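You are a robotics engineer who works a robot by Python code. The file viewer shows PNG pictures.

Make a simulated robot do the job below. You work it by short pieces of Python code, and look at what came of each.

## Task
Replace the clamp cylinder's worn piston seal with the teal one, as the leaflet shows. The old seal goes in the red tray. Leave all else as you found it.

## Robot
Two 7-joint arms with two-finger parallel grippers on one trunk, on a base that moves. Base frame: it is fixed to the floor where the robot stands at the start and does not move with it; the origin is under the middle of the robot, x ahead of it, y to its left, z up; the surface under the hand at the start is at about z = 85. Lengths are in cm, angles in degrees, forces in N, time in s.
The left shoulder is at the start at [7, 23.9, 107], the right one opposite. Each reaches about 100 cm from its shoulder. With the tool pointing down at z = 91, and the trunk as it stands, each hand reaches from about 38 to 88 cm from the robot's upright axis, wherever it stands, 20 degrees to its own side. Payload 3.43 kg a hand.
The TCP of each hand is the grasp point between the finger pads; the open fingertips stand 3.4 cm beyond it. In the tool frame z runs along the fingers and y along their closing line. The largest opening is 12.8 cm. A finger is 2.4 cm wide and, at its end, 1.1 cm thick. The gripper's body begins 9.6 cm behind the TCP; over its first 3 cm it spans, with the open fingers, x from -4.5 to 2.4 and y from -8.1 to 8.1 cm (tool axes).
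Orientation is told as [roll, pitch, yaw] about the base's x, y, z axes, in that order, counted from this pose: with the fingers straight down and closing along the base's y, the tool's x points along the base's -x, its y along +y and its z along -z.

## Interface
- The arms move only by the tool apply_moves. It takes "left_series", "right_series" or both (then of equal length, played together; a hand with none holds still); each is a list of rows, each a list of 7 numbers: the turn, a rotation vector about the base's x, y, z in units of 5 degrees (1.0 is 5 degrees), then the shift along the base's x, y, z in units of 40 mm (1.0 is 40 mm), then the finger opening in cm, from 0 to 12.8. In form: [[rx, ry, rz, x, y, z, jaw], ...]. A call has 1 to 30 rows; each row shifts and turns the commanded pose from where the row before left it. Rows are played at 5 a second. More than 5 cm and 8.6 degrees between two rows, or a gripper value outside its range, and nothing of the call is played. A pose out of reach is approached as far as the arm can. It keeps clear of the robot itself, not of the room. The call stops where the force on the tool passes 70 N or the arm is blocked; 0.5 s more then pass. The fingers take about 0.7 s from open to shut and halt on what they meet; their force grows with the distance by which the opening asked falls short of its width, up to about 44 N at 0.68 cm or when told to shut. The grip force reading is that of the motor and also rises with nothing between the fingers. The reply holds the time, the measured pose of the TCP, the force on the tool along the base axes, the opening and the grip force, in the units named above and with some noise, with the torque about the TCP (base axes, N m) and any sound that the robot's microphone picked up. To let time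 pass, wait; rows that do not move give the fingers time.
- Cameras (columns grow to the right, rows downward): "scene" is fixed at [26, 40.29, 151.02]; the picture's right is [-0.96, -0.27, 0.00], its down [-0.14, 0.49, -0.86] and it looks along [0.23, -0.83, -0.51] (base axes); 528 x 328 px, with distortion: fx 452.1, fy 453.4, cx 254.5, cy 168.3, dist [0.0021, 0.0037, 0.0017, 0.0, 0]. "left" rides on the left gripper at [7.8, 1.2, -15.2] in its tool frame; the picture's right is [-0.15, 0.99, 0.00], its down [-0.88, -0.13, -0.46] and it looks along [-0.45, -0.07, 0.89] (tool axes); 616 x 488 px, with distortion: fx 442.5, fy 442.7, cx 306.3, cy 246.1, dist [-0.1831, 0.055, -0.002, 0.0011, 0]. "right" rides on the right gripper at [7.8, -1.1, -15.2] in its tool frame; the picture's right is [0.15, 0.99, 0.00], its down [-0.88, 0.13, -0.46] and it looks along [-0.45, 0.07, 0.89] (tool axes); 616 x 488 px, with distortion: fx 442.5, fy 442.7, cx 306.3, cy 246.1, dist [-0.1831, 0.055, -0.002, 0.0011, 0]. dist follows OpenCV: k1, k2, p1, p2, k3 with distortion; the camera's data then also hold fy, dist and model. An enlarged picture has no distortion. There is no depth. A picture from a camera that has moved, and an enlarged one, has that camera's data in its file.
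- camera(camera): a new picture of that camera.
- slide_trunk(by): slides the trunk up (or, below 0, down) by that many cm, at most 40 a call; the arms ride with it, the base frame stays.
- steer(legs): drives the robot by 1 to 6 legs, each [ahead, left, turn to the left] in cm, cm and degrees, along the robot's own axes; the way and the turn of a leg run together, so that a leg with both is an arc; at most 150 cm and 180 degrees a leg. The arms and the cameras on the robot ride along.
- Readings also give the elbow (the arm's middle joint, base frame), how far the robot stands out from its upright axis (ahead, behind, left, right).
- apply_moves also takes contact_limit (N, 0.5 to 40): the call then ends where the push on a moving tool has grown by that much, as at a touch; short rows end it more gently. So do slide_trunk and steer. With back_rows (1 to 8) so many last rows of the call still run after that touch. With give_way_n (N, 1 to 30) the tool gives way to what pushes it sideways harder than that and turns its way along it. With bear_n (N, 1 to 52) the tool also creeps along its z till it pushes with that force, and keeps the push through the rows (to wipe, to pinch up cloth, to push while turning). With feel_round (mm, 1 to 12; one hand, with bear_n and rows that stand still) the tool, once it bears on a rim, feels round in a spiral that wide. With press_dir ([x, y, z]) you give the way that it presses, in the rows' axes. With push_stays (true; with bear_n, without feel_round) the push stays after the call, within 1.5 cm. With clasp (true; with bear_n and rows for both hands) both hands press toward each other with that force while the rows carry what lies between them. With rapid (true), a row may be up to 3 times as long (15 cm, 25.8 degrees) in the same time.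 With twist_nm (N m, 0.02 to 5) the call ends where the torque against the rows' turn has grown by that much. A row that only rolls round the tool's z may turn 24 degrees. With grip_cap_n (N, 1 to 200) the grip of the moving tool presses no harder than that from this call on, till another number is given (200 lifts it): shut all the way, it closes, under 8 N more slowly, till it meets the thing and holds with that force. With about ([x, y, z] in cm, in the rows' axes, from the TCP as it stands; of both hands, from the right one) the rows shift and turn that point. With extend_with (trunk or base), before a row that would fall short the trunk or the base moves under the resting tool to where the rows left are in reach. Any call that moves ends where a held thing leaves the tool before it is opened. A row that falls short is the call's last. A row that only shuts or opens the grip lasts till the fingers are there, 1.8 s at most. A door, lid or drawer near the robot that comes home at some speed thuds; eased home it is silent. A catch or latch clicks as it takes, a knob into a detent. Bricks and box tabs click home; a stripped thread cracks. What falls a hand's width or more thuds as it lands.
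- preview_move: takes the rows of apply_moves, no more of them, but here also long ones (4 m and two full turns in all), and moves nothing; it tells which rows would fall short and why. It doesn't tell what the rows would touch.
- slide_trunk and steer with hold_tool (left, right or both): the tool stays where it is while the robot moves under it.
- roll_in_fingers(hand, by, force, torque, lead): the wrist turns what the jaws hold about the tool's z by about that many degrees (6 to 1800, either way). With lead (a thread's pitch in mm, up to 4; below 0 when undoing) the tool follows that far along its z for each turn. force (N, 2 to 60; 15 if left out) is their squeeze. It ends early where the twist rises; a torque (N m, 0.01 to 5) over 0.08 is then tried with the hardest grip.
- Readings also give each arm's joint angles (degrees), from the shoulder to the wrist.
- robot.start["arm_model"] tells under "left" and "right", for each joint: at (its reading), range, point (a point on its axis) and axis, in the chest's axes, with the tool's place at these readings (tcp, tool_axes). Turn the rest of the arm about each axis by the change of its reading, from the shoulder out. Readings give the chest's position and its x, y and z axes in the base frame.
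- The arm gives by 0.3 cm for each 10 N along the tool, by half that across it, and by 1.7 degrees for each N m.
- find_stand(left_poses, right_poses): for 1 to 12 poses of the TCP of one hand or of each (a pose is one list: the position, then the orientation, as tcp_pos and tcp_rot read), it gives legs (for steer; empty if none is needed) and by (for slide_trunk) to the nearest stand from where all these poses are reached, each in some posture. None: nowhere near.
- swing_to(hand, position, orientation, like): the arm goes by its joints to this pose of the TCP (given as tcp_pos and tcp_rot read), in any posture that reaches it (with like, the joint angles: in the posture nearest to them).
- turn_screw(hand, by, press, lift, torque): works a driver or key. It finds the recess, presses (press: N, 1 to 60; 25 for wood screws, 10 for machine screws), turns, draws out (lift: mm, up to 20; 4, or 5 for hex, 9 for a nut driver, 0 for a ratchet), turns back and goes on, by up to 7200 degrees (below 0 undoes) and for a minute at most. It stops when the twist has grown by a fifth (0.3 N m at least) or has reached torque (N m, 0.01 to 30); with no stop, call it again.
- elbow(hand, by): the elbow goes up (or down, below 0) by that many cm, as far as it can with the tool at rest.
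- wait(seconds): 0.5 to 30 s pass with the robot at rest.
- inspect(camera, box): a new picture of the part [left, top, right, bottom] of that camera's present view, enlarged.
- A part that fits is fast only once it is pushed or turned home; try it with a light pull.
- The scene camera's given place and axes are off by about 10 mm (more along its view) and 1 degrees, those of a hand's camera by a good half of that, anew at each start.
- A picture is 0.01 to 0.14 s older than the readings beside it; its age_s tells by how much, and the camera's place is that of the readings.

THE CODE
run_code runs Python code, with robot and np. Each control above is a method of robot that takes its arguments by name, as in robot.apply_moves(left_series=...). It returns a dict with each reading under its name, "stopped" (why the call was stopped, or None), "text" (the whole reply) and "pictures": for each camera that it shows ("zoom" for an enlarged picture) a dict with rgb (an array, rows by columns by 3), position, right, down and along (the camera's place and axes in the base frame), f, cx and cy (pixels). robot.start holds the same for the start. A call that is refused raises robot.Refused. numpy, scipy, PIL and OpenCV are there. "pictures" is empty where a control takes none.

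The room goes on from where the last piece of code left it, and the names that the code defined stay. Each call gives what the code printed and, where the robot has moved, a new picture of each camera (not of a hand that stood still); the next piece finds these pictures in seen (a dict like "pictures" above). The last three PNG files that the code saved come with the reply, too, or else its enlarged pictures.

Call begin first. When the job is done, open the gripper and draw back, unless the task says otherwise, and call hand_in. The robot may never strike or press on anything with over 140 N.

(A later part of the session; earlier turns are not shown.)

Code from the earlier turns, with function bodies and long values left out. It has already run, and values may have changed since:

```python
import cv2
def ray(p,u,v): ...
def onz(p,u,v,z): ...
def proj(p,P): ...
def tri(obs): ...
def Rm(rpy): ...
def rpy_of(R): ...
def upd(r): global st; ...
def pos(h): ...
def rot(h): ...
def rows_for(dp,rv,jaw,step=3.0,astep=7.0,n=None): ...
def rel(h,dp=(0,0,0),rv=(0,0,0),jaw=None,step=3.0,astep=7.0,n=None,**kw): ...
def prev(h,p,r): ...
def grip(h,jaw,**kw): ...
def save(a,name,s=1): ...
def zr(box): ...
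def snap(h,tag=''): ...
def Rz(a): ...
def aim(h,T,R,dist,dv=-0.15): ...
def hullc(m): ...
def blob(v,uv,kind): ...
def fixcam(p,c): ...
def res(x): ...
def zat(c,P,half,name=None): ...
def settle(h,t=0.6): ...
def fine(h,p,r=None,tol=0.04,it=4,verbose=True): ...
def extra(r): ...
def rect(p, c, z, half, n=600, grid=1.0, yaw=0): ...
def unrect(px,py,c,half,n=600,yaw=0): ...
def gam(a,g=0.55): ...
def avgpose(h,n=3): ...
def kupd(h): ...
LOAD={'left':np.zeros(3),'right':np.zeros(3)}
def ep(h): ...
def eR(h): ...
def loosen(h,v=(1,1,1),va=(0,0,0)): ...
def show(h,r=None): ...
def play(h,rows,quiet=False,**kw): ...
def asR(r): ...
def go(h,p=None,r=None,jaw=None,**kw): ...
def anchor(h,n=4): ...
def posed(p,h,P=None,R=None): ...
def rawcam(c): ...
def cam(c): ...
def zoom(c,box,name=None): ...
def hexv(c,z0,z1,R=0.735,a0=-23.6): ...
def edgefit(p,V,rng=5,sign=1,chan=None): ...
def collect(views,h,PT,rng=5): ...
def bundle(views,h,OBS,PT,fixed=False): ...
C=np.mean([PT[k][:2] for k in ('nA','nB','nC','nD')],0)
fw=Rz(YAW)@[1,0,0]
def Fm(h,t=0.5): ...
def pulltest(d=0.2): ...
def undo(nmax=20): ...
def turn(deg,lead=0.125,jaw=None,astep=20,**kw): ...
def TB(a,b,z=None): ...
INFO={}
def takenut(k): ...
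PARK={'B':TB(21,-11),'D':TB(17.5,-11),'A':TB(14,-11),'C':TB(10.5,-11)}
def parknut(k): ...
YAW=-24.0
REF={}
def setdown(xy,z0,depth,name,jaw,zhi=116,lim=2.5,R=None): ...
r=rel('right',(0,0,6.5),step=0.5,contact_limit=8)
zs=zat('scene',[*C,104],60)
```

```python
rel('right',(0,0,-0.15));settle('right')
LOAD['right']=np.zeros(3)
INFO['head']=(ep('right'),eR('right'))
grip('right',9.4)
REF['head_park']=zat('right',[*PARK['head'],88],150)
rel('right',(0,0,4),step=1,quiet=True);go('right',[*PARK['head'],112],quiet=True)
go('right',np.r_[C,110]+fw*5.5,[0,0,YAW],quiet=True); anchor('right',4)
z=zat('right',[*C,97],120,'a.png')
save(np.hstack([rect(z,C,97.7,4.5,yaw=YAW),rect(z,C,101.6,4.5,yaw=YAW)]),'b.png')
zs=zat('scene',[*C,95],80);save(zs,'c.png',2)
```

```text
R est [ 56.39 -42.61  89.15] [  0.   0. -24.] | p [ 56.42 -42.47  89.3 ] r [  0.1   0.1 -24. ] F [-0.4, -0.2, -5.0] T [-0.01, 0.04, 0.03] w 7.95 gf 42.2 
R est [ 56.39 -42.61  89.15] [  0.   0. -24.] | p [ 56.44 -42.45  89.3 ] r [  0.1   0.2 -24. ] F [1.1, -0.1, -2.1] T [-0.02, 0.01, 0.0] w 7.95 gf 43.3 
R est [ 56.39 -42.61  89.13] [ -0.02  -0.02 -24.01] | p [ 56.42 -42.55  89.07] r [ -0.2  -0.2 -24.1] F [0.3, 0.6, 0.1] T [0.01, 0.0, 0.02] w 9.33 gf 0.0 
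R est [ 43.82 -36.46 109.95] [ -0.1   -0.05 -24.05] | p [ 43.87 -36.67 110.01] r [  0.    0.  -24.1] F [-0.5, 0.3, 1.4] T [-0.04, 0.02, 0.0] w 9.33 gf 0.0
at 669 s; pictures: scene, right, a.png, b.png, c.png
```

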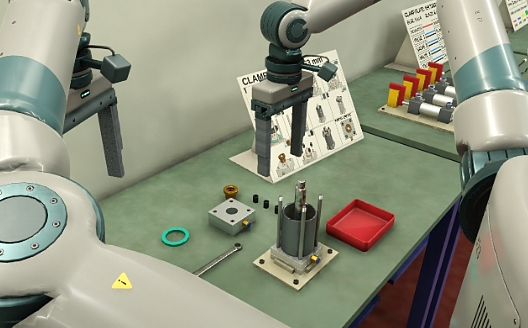

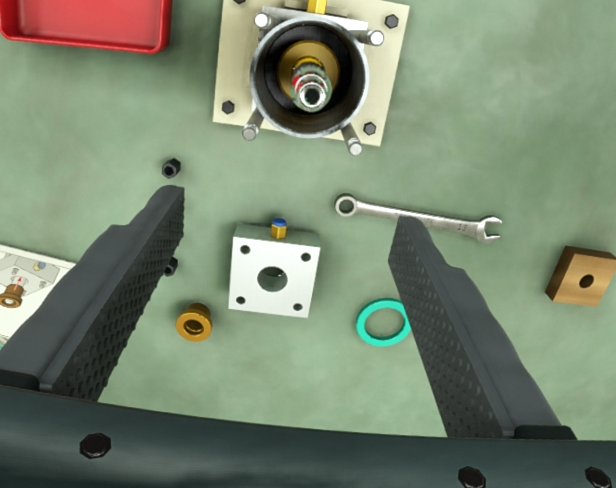

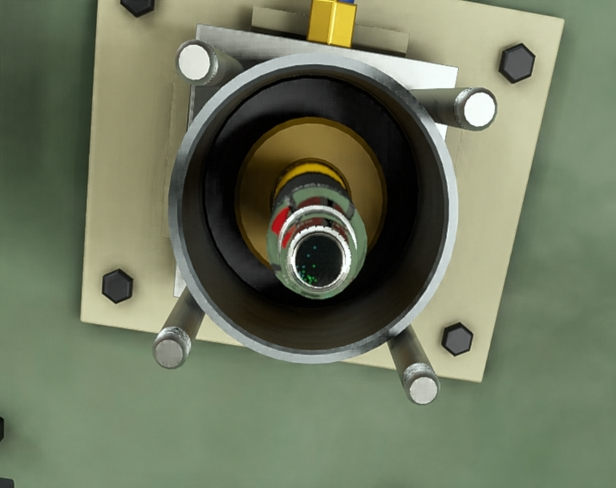

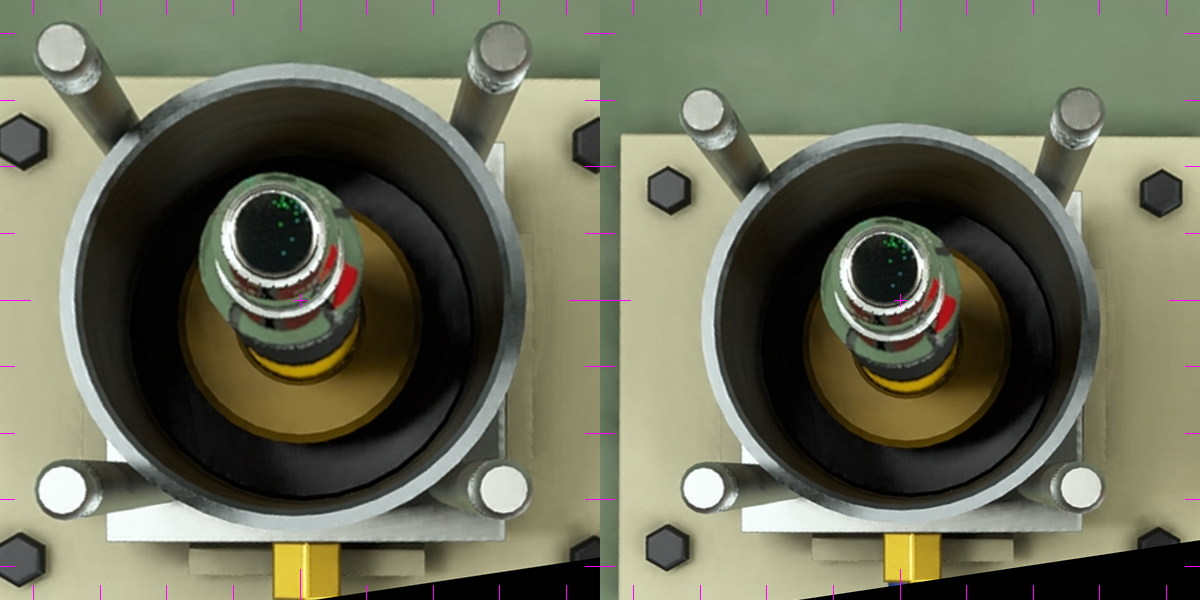

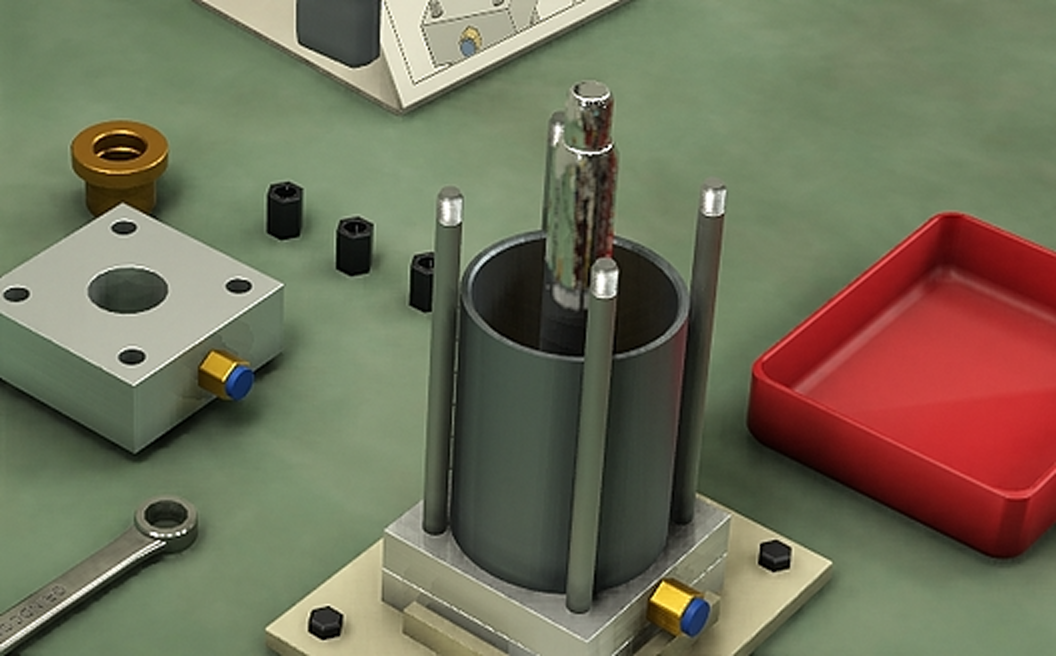

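```python
go('right',[*C,110],[0,0,YAW],jaw=8.4,quiet=True);anchor('right',2)
r=go('right',[*C,98.6],[0,0,YAW],step=0.5,contact_limit=4);assert not r['stopped']
grip('right',0,grip_cap_n=12);grip('right',0,grip_cap_n=35)
INFO['barrel_in']=(ep('right'),eR('right'))
REF['barrel']=zat('right',[*C,97.7],150,'a.png')
for i in range(6):
    r=rel('right',(0,0,0.3),step=0.3)
zs=zat('scene',[*C,95],80);save(zs,'c.png',2)
```

```text
R est [ 38.82 -34.13 109.98] [  0.02   0.01 -24.01] | p [ 38.85 -34.19 110.  ] r [  0.2   0.  -23.9] F [0.8, -0.2, 0.3] T [0.02, 0.01, 0.02] w 8.36 gf 0.0 
R est [ 38.82 -34.13  98.6 ] [  0.03  -0.   -24.01] | p [ 38.78 -34.08  98.65] r [  0.3   0.  -24.1] F [-0.9, 0.8, -0.5] T [-0.01, 0.0, -0.01] w 8.36 gf 0.0 
R est [ 38.83 -34.13  98.61] [  0.03   0.01 -24.01] | p [ 38.89 -34.09  98.74] r [  0.1   0.1 -24.1] F [0.5, 0.4, -0.6] T [-0.04, -0.06, 0.01] w 6.94 gf 13.1 
R est [ 38.83 -34.13  98.61] [  0.03   0.01 -24.01] | p [ 38.89 -34.1   98.74] r [  0.1   0.1 -24.1] F [-0.2, 0.6, 0.6] T [-0.01, -0.05, 0.0] w 6.95 gf 34.1 
R est [ 38.83 -34.13  98.92] [  0.03   0.01 -24.01] | p [ 38.86 -34.03  99.02] r [  0.2   0.1 -24.1] F [0.1, -0.2, -1.8] T [0.03, -0.02, 0.04] w 6.94 gf 33.4 
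R est [ 38.82 -34.12  99.24] [  0.05   0.01 -24.01] | p [ 38.77 -34.03  99.49] r [  0.3   0.  -23.9] F [-0.3, 0.2, -1.4] T [0.01, -0.02, -0.01] w 6.94 gf 33.3 
R est [ 38.83 -34.12  99.54] [  0.05   0.01 -24.01] | p [ 39.02 -34.05  99.55] r [  0.2   0.1 -24. ] F [-0.7, -0.8, -0.8] T [-0.01, 0.0, 0.03] w 6.94 gf 33.7 
R est [ 38.83 -34.12  99.84] [  0.05   0.01 -24.01] | p [ 38.77 -34.19  99.87] r [  0.2   0.  -24. ] F [-0.3, -0.2, -1.2] T [-0.01, -0.02, 0.01] w 6.94 gf 33.1 
R est [ 38.82 -34.13 100.14] [  0.05   0.01 -24.01] | p [ 38.68 -34.24 100.18] r [  0.2   0.  -24. ] F [0.5, 0.1, -1.3] T [0.0, -0.01, -0.01] w 6.94 gf 33.5 
R est [ 38.83 -34.13 100.44] [  0.05   0.01 -24.01] | p [ 38.87 -34.15 100.4 ] r [  0.2   0.  -24. ] F [-0.5, 0.5, -0.9] T [-0.02, 0.02, 0.01] w 6.94 gf 33.5
at 682 s; pictures: scene, right, a.png, c.png
```

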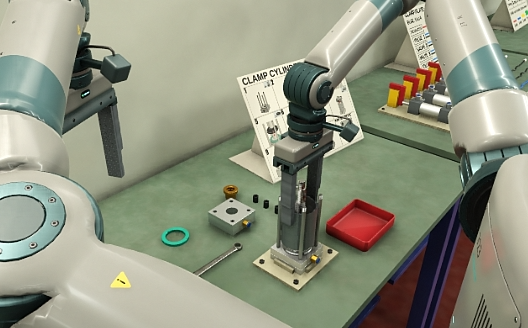

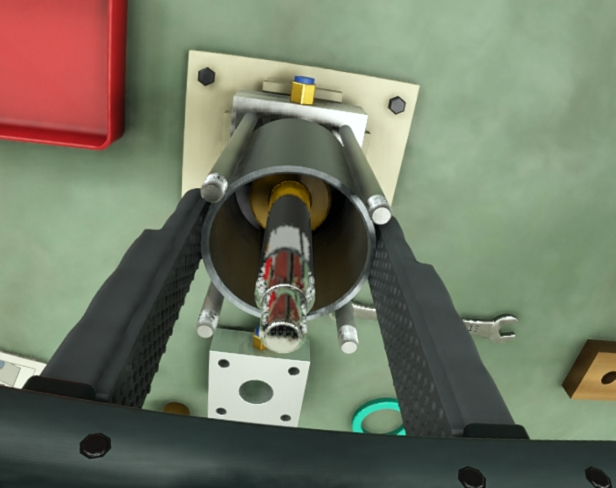

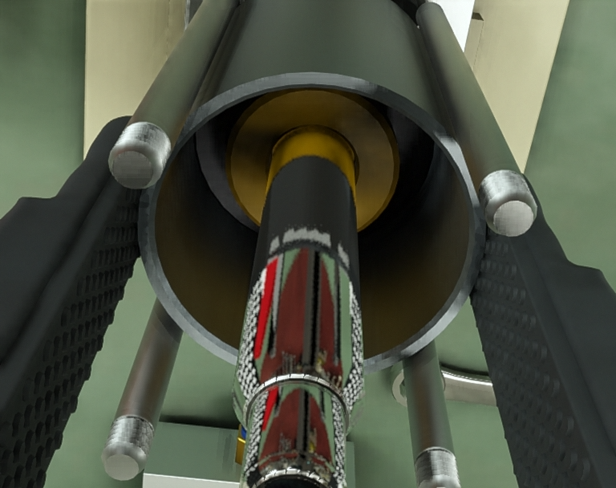

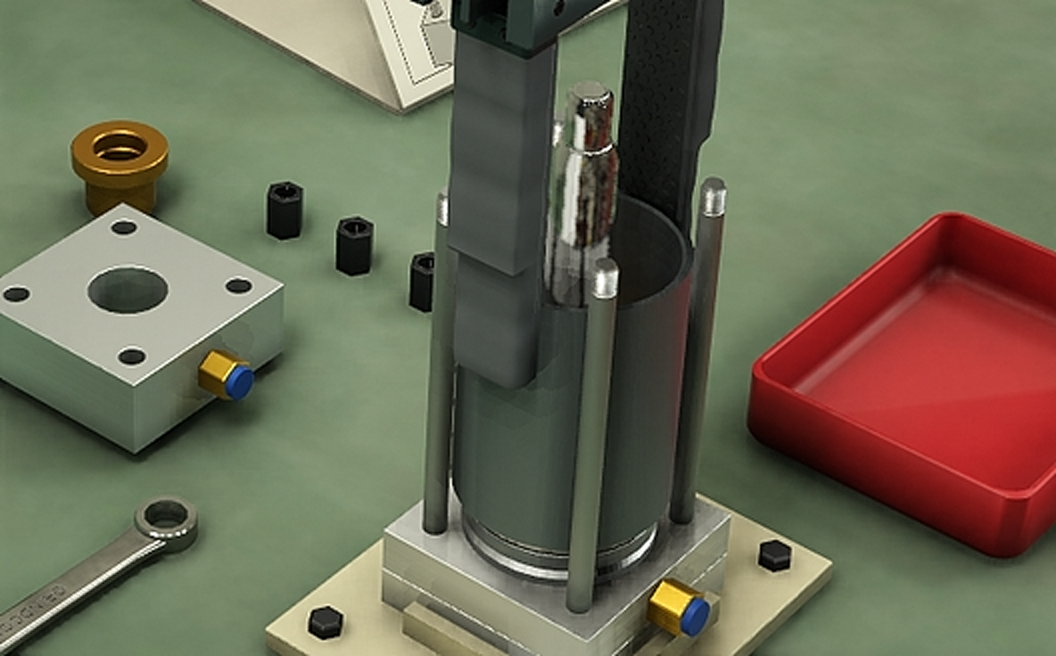

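```python
LOAD['right']=np.array([0,0,-1.2])
r=rel('right',(0,0,5),step=0.4,contact_limit=5);assert not r['stopped']
zs=zat('scene',[*C,93],50);save(zs,'b.png',2)
r=rel('right',(0,0,13),step=0.5,contact_limit=5);assert not r['stopped']
zs=zat('scene',[*C,102],80);save(zs,'c.png',2)
PARK['barrel']=TB(1,16)
prev('right',[*PARK['barrel'],118.4],[0,0,YAW])
```

```text
R est [ 38.83 -34.12 105.44] [  0.05   0.01 -24.01] | p [ 38.91 -34.02 105.46] r [  0.2   0.  -24. ] F [0.6, 0.5, -0.8] T [-0.01, 0.01, -0.02] w 6.94 gf 34.0 
R est [ 38.83 -34.12 118.44] [  0.05   0.01 -24.01] | p [ 38.86 -34.15 118.44] r [  0.2   0.1 -24. ] F [0.1, 0.4, -1.1] T [0.02, 0.01, -0.01] w 6.94 gf 33.4 
every row is in reach
at 691 s; pictures: scene, right, b.png, c.png
```

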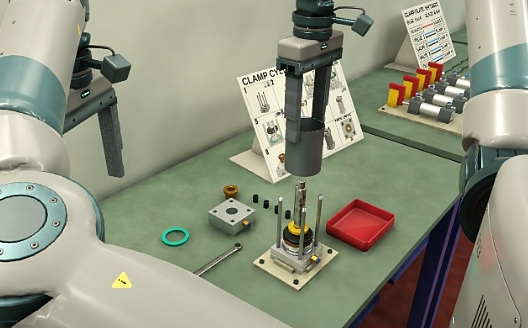

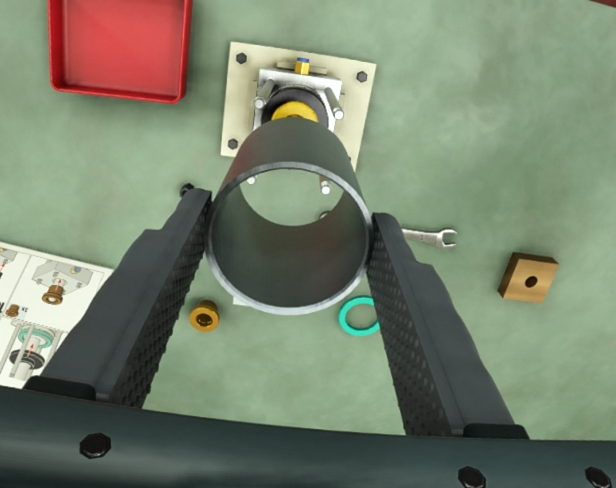

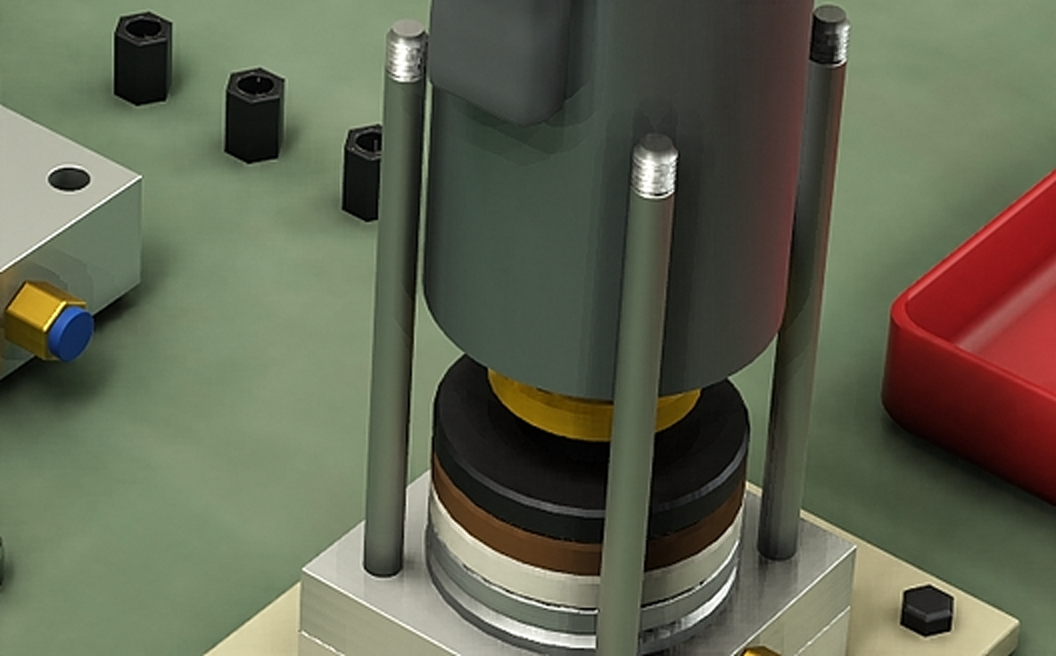

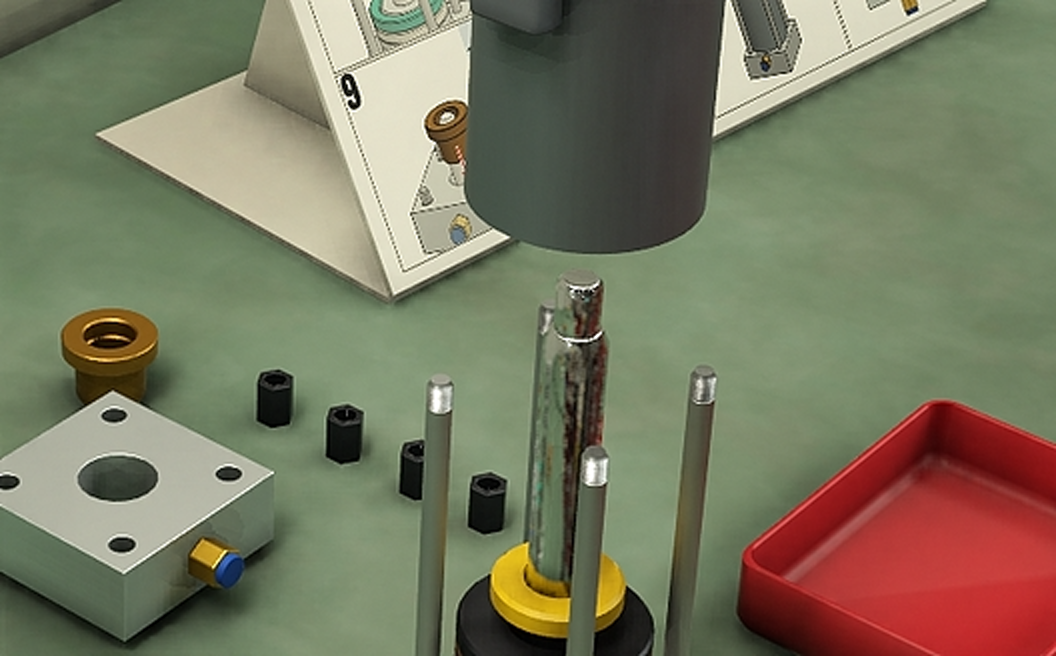

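```python
setdown(PARK['barrel'],96.4,2.5,'barrel',None,zhi=118.4,lim=3)
```

```text
R est [ 46.34 -19.98  96.9 ] [  0.01   0.   -23.97] | p [ 46.3  -20.06  96.96] r [ -0.1  -0.1 -23.7] F [0.2, 0.0, -1.6] T [-0.02, 0.01, -0.03] w 6.94 gf 33.5 
R est [ 46.3  -19.98  95.47] [ -0.01  -0.   -23.99] | p [ 46.19 -20.01  95.47] r [ -0.1   0.  -23.9] F [0.1, -0.4, 0.1] T [0.03, -0.05, 0.0] w 6.94 gf 32.9 STOP:stopped in row 11 (right hand): the force on the tool changed by as much as was asked; the commanded pose now 
R est [ 46.3  -19.98  95.47] [ -0.01  -0.   -23.99] | p [ 46.19 -20.02  95.47] r [ -0.1   0.  -23.9] F [-0.9, 0.9, -0.5] T [0.04, -0.04, 0.03] w 6.94 gf 33.7
at 702 s; pictures: scene, right
```

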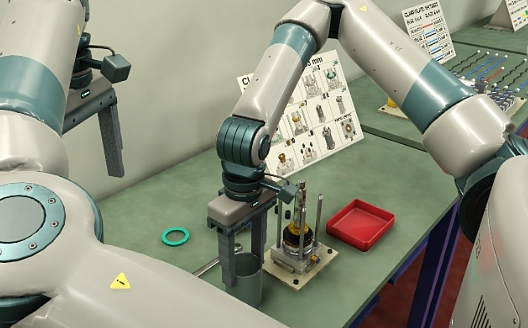

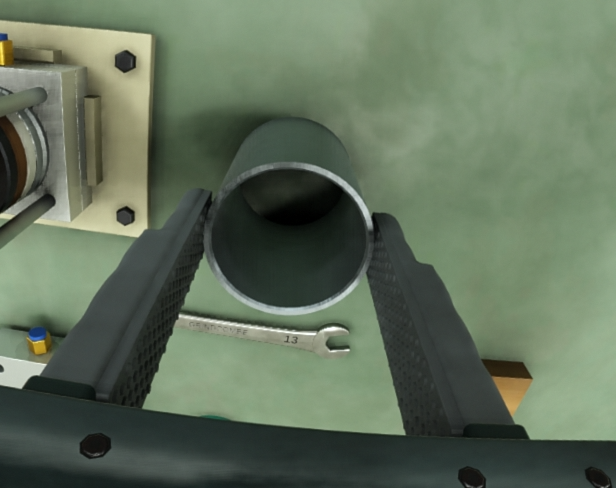

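```python
LOAD['right']=np.zeros(3)
grip('right',8.4)
REF['barrel_park']=zat('right',[*PARK['barrel'],94.5],150)
rel('right',(0,0,5),step=1,quiet=True);go('right',[*PARK['barrel'],114],quiet=True)
go('right',TB(2,-14,114),[0,0,YAW+45],jaw=12.8,quiet=True)
R=Rz(YAW+90)@Rm([0,-35,0])
prev('right',TB(0,-14,98),R)
```

```text
R est [ 46.3  -19.97  95.46] [ -0.01  -0.   -23.99] | p [ 46.25 -19.96  95.45] r [  0.    0.1 -23.9] F [-0.2, 0.8, -0.7] T [-0.02, 0.03, -0.01] w 8.44 gf 0.0 
every row is in reach
at 708 s; pictures: scene, right, 843_zoom.png
```

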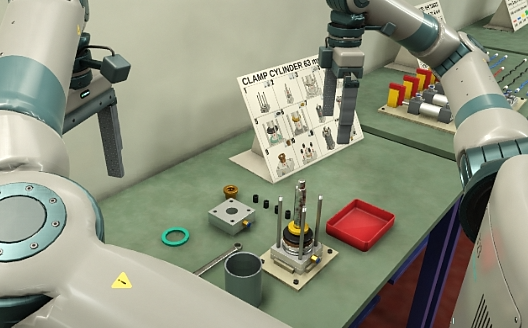

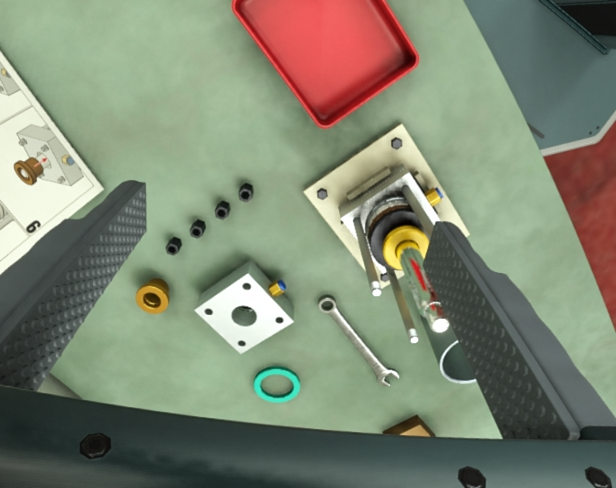

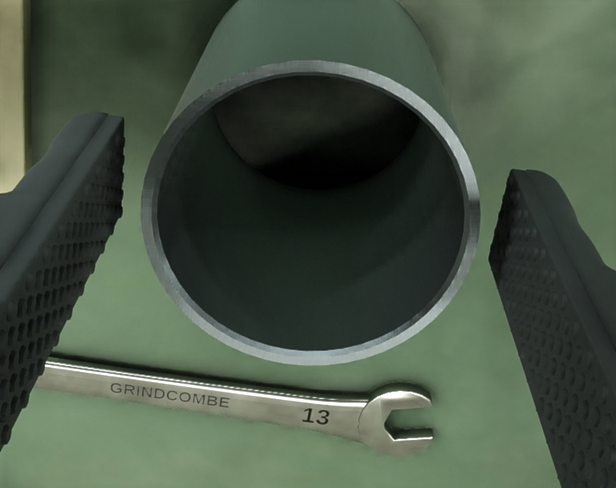

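```python
go('right',TB(0,-14,112),R,quiet=True,astep=5);go('right',TB(0,-12,96.5),R,quiet=True,step=2);anchor('right',4)
def side(p,c,z0,z1,half,n=800,R=None,grid=0.5):
    # view on the vertical plane through c facing the camera
    d=np.array(p['position'])[:2]-np.array(c[:2]);d/=np.linalg.norm(d);t=np.array([-d[1],d[0]])
    m=int(n*(z1-z0)/(2*half));S,Z=np.meshgrid(np.linspace(-half,half,n),np.linspace(z1,z0,m))
    Dp=np.zeros_like(S) if R is None else np.sqrt(np.clip(R*R-S*S,0,None))
    Q=np.stack([c[0]+S*t[0]+Dp*d[0],c[1]+S*t[1]+Dp*d[1],Z],-1).reshape(-1,3)
    uv=proj(p,Q).reshape(m,n,2).astype(np.float32)
    im=cv2.remap(p['rgb'],uv[...,0],uv[...,1],cv2.INTER_CUBIC)
    for z in np.arange(np.ceil(z0/grid)*grid,z1,grid):
        k=int(round((z1-z)/(z1-z0)*(m-1)));cv2.line(im,(0,k),(20,k),(255,0,255),1);cv2.line(im,(n//2-6,k),(n//2+6,k),(255,0,255),1);cv2.putText(im,'%.1f'%z,(22,k+4),0,0.4,(255,0,255),1)
    for s_ in np.arange(-np.floor(half),half+.01,1.0):
        k=int(round((s_+half)/(2*half)*(n-1)));cv2.line(im,(k,0),(k,14),(255,0,255),1)
    return im
z=zat('right',[*C,91.5],95);save(z['rgb'][::-1,::-1],'a.png',1.5)
print(z['position'])
save(gam(side(z,C,87.5,95.5,4,R=3.1),0.8),'b.png')
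save(gam(side(z,C,87.5,95.5,4,R=2.1),0.8),'c.png')
```

```text
R est [ 33.91 -45.04  96.45] [  0.07 -35.02  65.94] | p [ 33.87 -44.93  96.5 ] r [ -0.1 -35.1  66.1] F [0.2, 0.6, -0.4] T [0.01, 0.0, -0.04] w 12.78 gf 0.0 
[ 28.38 -59.06 103.74]
at 716 s; pictures: scene, right, a.png, b.png, c.png
```

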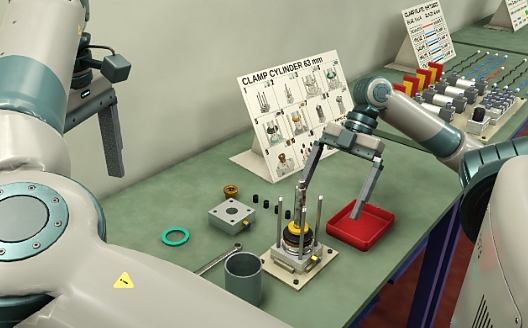

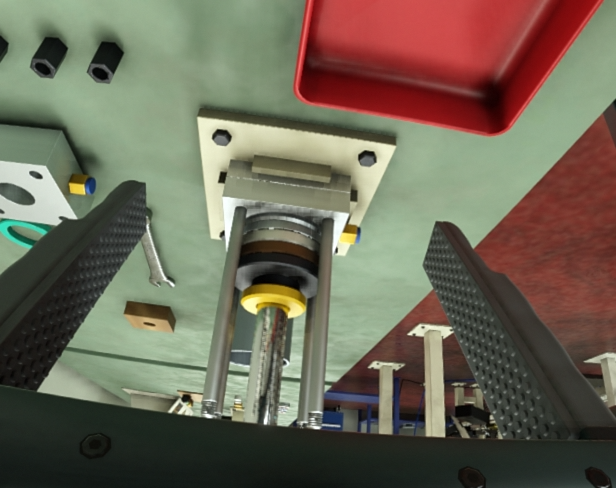

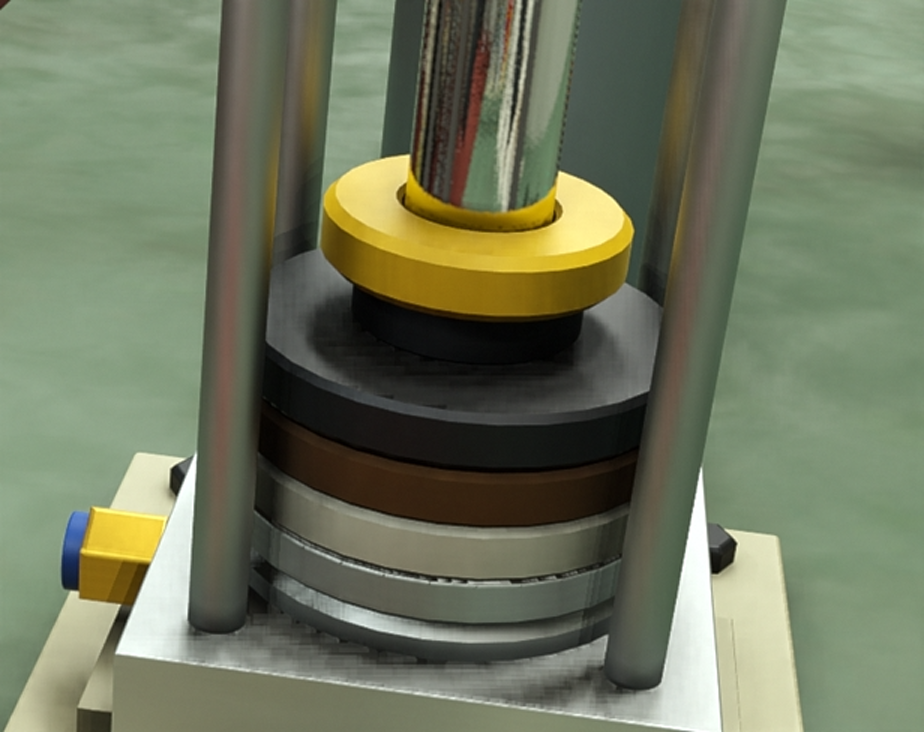

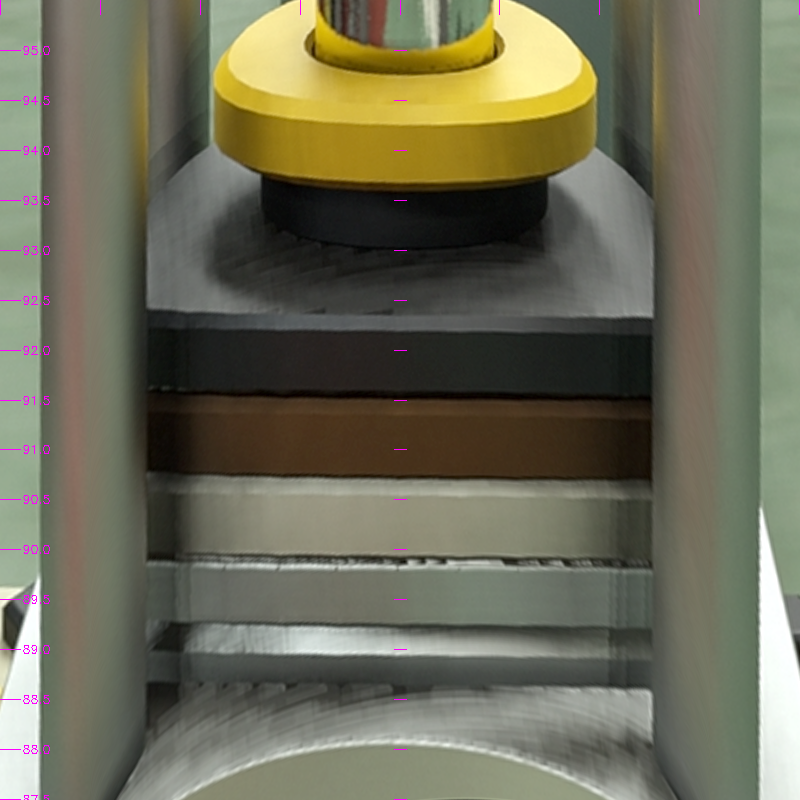

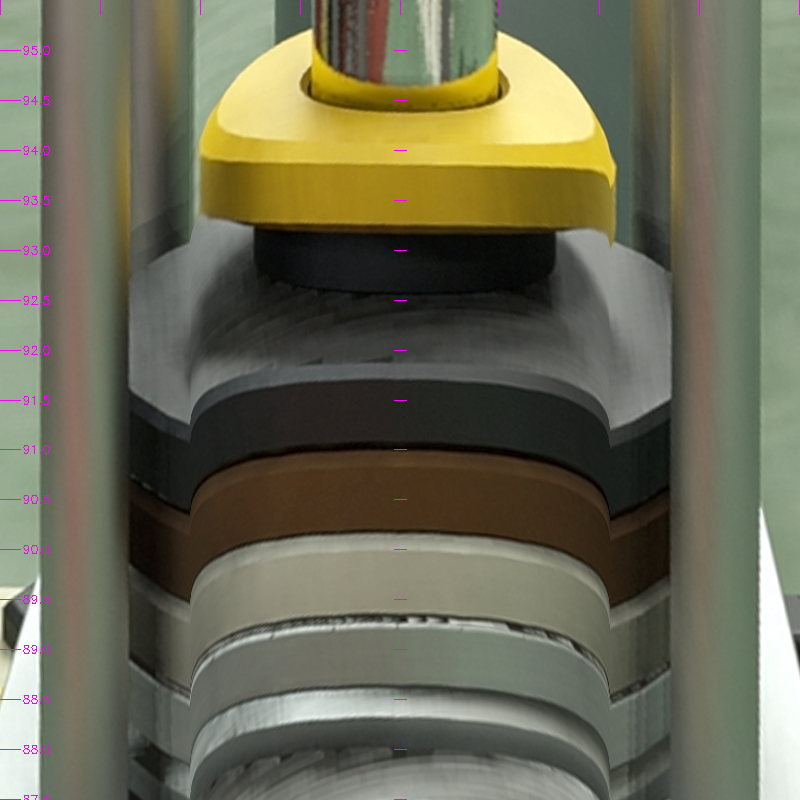

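```python
go('right',TB(0,-14,113),R,quiet=True);go('right',TB(2,-10,114),[0,0,YAW],quiet=True)
go('right',[*C,112],[0,0,YAW],jaw=8.4,quiet=True);anchor('right',4)
r=go('right',[*C,97],[0,0,YAW],step=0.6,contact_limit=3)
r=go('right',[*C,94.2],[0,0,YAW],step=0.1,contact_limit=2.5);settle('right')
zs=zat('scene',[*C,99],80);save(zs,'c.png',2)
rel('right',(0,0,1))
```

```text
R est [ 38.81 -34.1  112.05] [ -0.04   0.08 -24.02] | p [ 38.87 -34.13 112.16] r [ -0.1   0.2 -24. ] F [-0.1, -0.6, -0.2] T [0.03, 0.04, -0.01] w 8.45 gf 0.0 
R est [ 38.83 -34.14  96.99] [  0.01   0.01 -24.  ] | p [ 38.93 -34.14  96.91] r [  0.1   0.1 -24. ] F [0.0, 1.1, -0.7] T [0.01, 0.01, -0.03] w 8.45 gf 0.0 
R est [ 38.82 -34.14  95.42] [  0.01   0.01 -24.  ] | p [ 38.71 -34.2   95.42] r [  0.    0.1 -24. ] F [0.2, 1.4, 0.6] T [-0.04, 0.04, 0.02] w 8.45 gf 0.0 STOP:stopped in row 17 (right hand): the force on the tool changed by as much as was asked; the commanded pose now 
R est [ 38.82 -34.14  95.42] [  0.01   0.01 -24.  ] | p [ 38.76 -34.22  95.42] r [  0.    0.1 -24. ] F [-0.2, -0.3, 0.0] T [-0.01, 0.03, -0.03] w 8.45 gf 0.1 
R est [ 38.81 -34.14  96.47] [  0.01   0.01 -24.  ] | p [ 38.71 -34.15  96.57] r [  0.1   0.1 -24. ] F [0.3, -0.7, -0.4] T [0.0, 0.0, 0.04] w 8.45 gf 0.1
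at 737 s; pictures: scene, right, c.png
```

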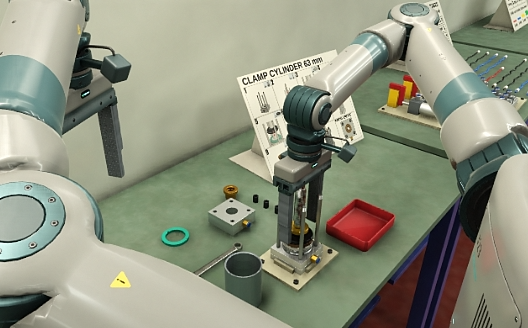

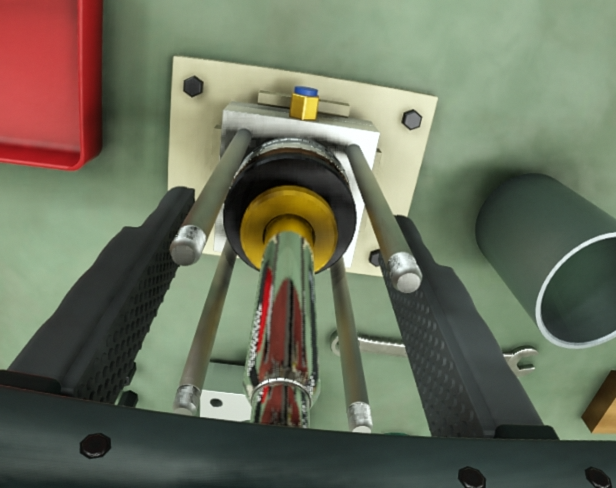

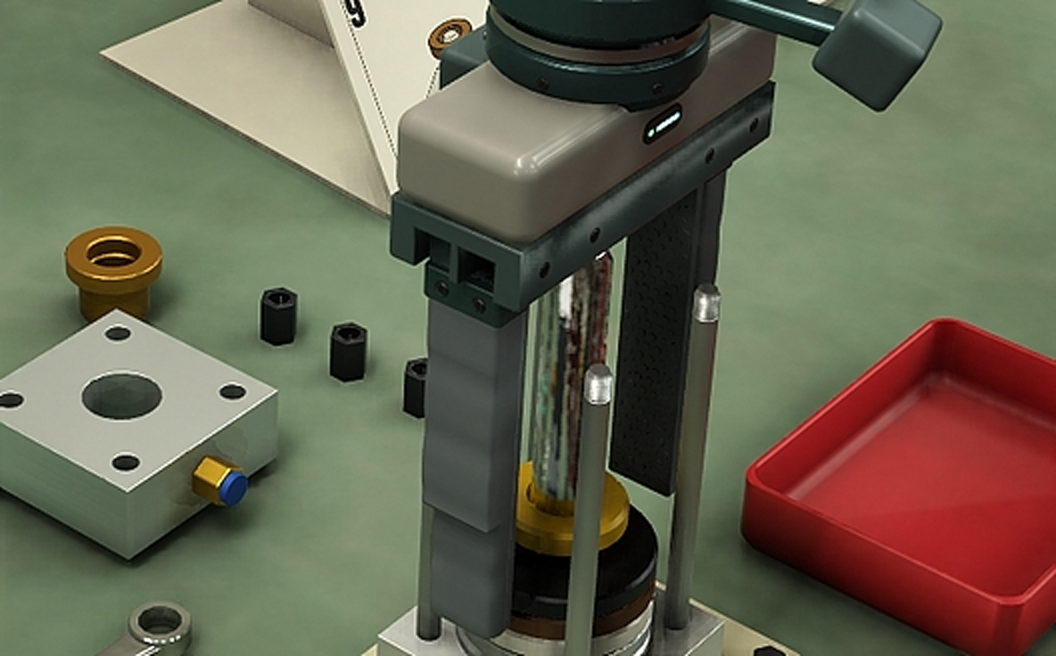

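```python
go('right',[*C,96.65],[0,0,YAW],jaw=5.4);anchor('right',2)
go('right',[*C,96.65],[0,0,YAW],quiet=True)
grip('right',0,grip_cap_n=12);grip('right',0,grip_cap_n=20)
INFO['yel_in']=(ep('right'),eR('right'))
REF['yel']=zat('right',[*C,93.9],110,'a.png')
for i in range(3):
    r=rel('right',(0,0,0.4),step=0.4)
zs=zat('scene',[*C,94],44);save(zs,'c.png',2)
```

```text
R est [ 38.81 -34.14  96.67] [ -0.   0. -24.] | p [ 38.65 -34.21  96.73] r [  0.    0.2 -23.9] F [0.1, 0.4, -0.5] T [0.0, -0.01, 0.02] w 5.44 gf 0.0 
R est [ 38.8  -34.13  96.69] [ -0.01   0.06 -23.98] | p [ 38.76 -34.13  96.8 ] r [  0.    0.3 -23.8] F [-0.1, 0.9, -0.2] T [-0.04, 0.04, 0.01] w 5.44 gf 0.0 
R est [ 38.81 -34.13  96.62] [ -0.01   0.02 -24.  ] | p [ 38.72 -34.1   96.52] r [  0.    0.2 -24.1] F [-0.3, 0.0, 0.1] T [-0.01, -0.01, -0.02] w 4.14 gf 8.4 
R est [ 38.81 -34.13  96.62] [ -0.01   0.02 -24.  ] | p [ 38.72 -34.1   96.52] r [  0.    0.2 -24.1] F [0.5, 0.8, 0.4] T [0.0, -0.06, 0.01] w 4.14 gf 16.7 
R est [ 38.81 -34.13  97.03] [ -0.01   0.02 -24.  ] | p [ 38.72 -34.17  97.12] r [  0.1   0.3 -24.1] F [0.6, 0.3, -0.7] T [-0.01, -0.01, 0.01] w 4.11 gf 20.9 
R est [ 38.81 -34.14  97.43] [ -0.01   0.02 -24.  ] | p [ 38.87 -34.17  97.4 ] r [  0.    0.3 -24.1] F [0.9, -0.2, 0.2] T [-0.01, -0.02, 0.01] w 4.11 gf 20.7 
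R est [ 38.81 -34.13  97.84] [  0.     0.04 -23.99] | p [ 38.8  -33.98  97.95] r [  0.1   0.3 -23.9] F [-0.4, 0.8, -0.5] T [0.04, 0.03, 0.03] w 4.11 gf 21.0
at 744 s; pictures: scene, right, a.png, c.png
```

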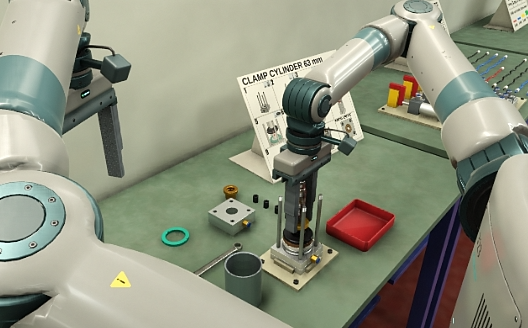

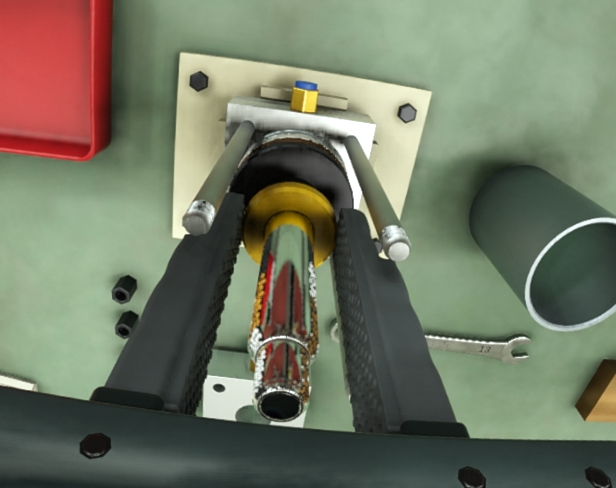

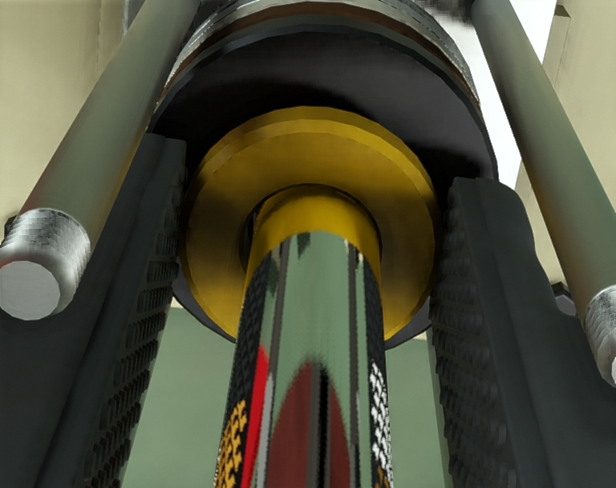

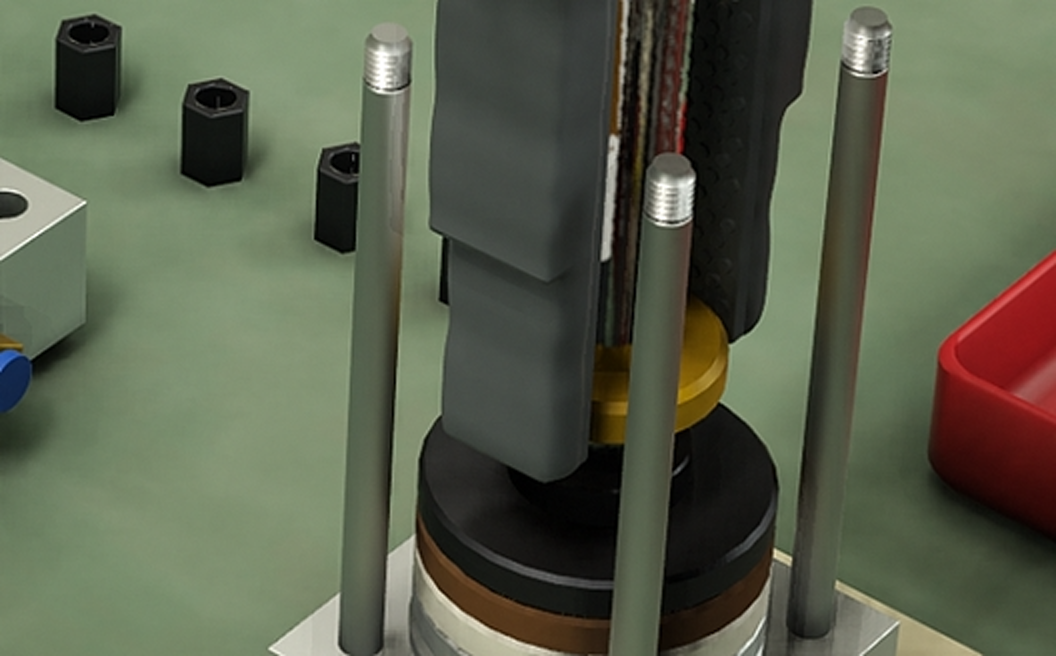

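```python
r=rel('right',(0,0,11.2),step=0.5,contact_limit=4);assert not r['stopped']
REF['yel_above']=zat('right',[*C,105.5],110,'b.png');INFO['yel_above']=(ep('right'),eR('right'))
rel('right',(0,0,3),quiet=True)
PARK['yel']=TB(27.5,1.5)
setdown(PARK['yel'],89.3,1.5,'yel',5.4,zhi=112)
REF['yel_park']=zat('right',[*PARK['yel'],85.8],110,'a.png')
rel('right',(0,0,4),step=1,quiet=True);go('right',[*PARK['yel'],112],quiet=True)
go('right',[*C,112],[0,0,YAW],jaw=4.4,quiet=True);anchor('right',4)
r=go('right',[*C,97],[0,0,YAW],step=0.6,contact_limit=3)
r=go('right',[*C,95.8],[0,0,YAW],step=0.1,contact_limit=2.5)
zs=zat('scene',[*C,94],44);save(zs,'c.png',2)
```

```text
R est [ 38.81 -34.13 109.05] [  0.     0.04 -23.99] | p [ 38.91 -34.1  109.09] r [  0.1   0.2 -23.9] F [0.6, -0.1, 0.0] T [0.0, 0.0, -0.01] w 4.11 gf 21.6 
R est [ 64.52 -44.08  89.82] [  0.04  -0.01 -23.99] | p [ 64.62 -44.11  89.82] r [  0.2   0.  -23.9] F [0.3, -0.4, 0.9] T [0.01, 0.0, 0.01] w 4.11 gf 21.4 
R est [ 64.5  -44.08  88.44] [ -0.   0. -24.] | p [ 64.46 -43.95  88.44] r [  0.2   0.  -23.9] F [-0.4, 1.7, 1.4] T [-0.04, 0.03, 0.0] w 4.11 gf 21.7 STOP:stopped in row 11 (right hand): the force on the tool changed by as much as was asked; the commanded pose now 
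R est [ 64.5  -44.08  88.44] [ -0.   0. -24.] | p [ 64.45 -43.95  88.44] r [  0.2   0.  -23.9] F [0.9, 0.9, 0.1] T [0.01, 0.01, 0.03] w 4.11 gf 21.4 
R est [ 64.5  -44.07  88.44] [ -0.   0. -24.] | p [ 64.44 -43.99  88.45] r [  0.2   0.  -23.9] F [-0.1, 0.4, 1.8] T [-0.05, 0.01, 0.03] w 5.4 gf 0.1 
R est [ 38.81 -34.06 112.04] [ -0.02   0.01 -24.  ] | p [ 38.85 -33.97 112.01] r [  0.    0.2 -24.1] F [0.0, 0.4, 0.2] T [-0.02, 0.01, 0.0] w 4.46 gf 0.1 
R est [ 38.83 -34.14  97.  ] [ -0.   0. -24.] | p [ 38.89 -34.21  97.02] r [  0.1   0.2 -24.1] F [0.1, 0.2, 0.6] T [0.04, 0.0, 0.01] w 4.46 gf 0.1 
R est [ 38.82 -34.13  95.81] [ -0.   0. -24.] | p [ 38.82 -34.04  95.89] r [  0.1   0.2 -24.1] F [0.1, 0.4, 0.3] T [-0.03, 0.04, -0.01] w 4.47 gf 0.0
at 780 s; pictures: scene, right, b.png, a.png, c.png
```

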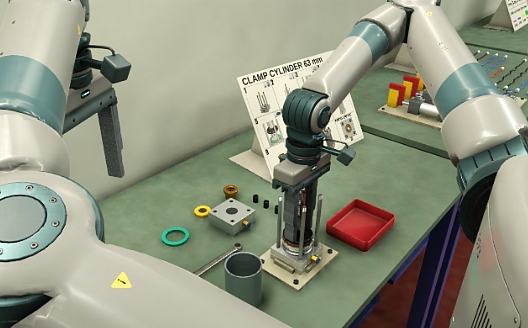

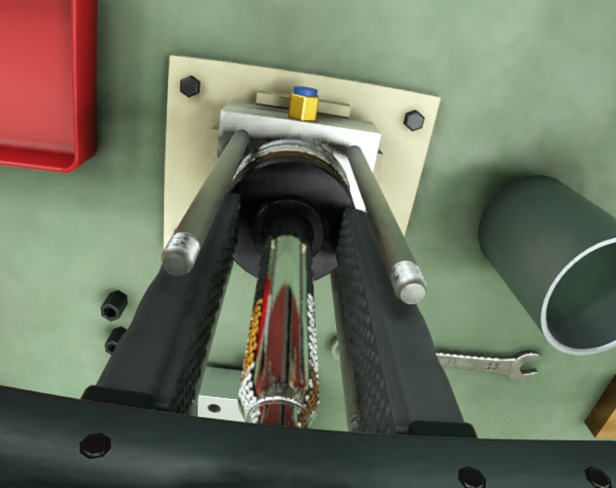

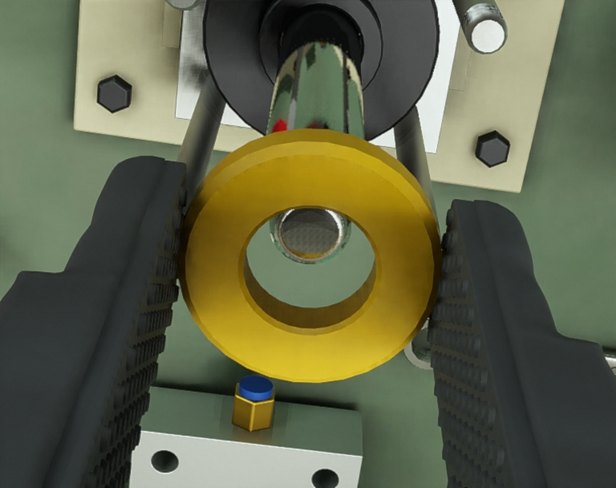

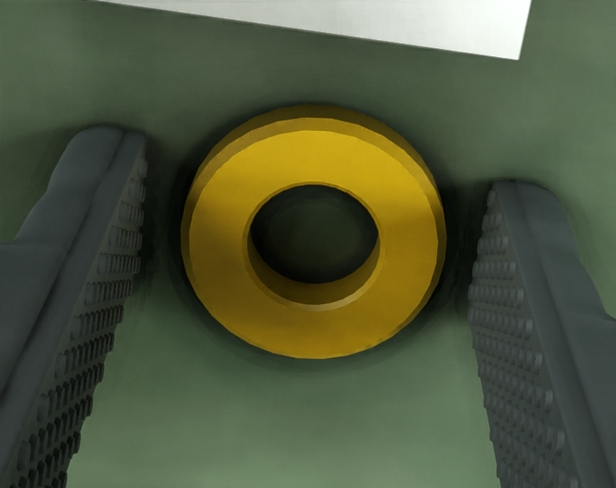

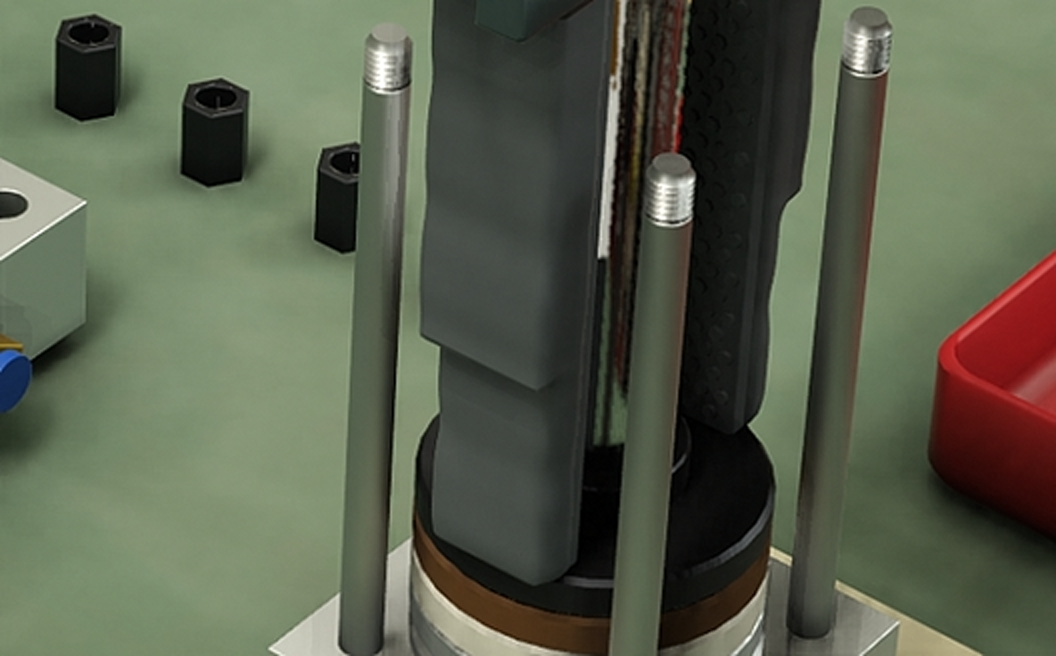

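```python
r=rel('right',(0,0,-0.35),step=0.05,contact_limit=2.0);settle('right')
rel('right',(0,0,0.1))
grip('right',0,grip_cap_n=12);grip('right',0,grip_cap_n=25)
INFO['disc_in']=(ep('right'),eR('right'))
REF['disc']=zat('right',[*C,93],110,'a.png')
for i in range(3):
    r=rel('right',(0,0,0.4),step=0.4)
zs=zat('scene',[*C,94],44);save(zs,'c.png',2)
```

```text
R est [ 38.82 -34.13  95.81] [ -0.   0. -24.] | p [ 38.8  -34.04  95.88] r [  0.    0.2 -24.1] F [0.7, -0.3, -0.5] T [0.0, -0.03, 0.01] w 4.45 gf 0.0 STOP:stopped in row 3 (right hand): the force on the tool changed by as much as was asked; the commanded pose now l
R est [ 38.82 -34.13  95.81] [ -0.   0. -24.] | p [ 38.85 -34.06  95.89] r [  0.    0.2 -24.1] F [-1.0, 1.2, 0.3] T [0.03, 0.0, 0.0] w 4.45 gf 0.1 
R est [ 38.83 -34.12  95.9 ] [ -0.   0. -24.] | p [ 38.84 -34.04  95.9 ] r [  0.1   0.2 -24.1] F [-0.1, 0.5, 0.6] T [0.01, 0.0, -0.03] w 4.45 gf 0.0 
R est [ 38.83 -34.12  95.9 ] [ -0.02   0.02 -24.  ] | p [ 38.84 -34.01  95.9 ] r [ -0.2   0.2 -24. ] F [0.1, 1.4, 0.9] T [0.03, 0.0, -0.02] w 3.18 gf 9.2 
R est [ 38.83 -34.12  95.9 ] [ -0.02   0.02 -24.  ] | p [ 38.84 -34.01  95.9 ] r [ -0.2   0.2 -24. ] F [0.1, 1.3, 0.3] T [-0.04, -0.01, -0.04] w 3.12 gf 26.0 
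R est [ 38.83 -34.12  96.3 ] [ -0.03   0.05 -24.  ] | p [ 38.84 -34.18  96.12] r [ -0.1   0.4 -24. ] F [-0.1, -0.3, -5.2] T [0.02, 0.05, -0.02] w 3.11 gf 25.4 
R est [ 38.83 -34.12  96.68] [ -0.03   0.05 -24.  ] | p [ 38.95 -34.05  96.47] r [ -0.2   0.3 -24. ] F [-0.5, 0.3, -3.8] T [-0.02, 0.09, 0.03] w 3.11 gf 25.4 
R est [ 38.84 -34.11  97.06] [ -0.03   0.07 -23.99] | p [ 39.04 -34.01  96.66] r [  0.    0.2 -23.9] F [0.9, 0.5, -5.6] T [0.06, -0.02, 0.0] w 3.11 gf 25.4
at 787 s; pictures: scene, right, a.png, c.png
```

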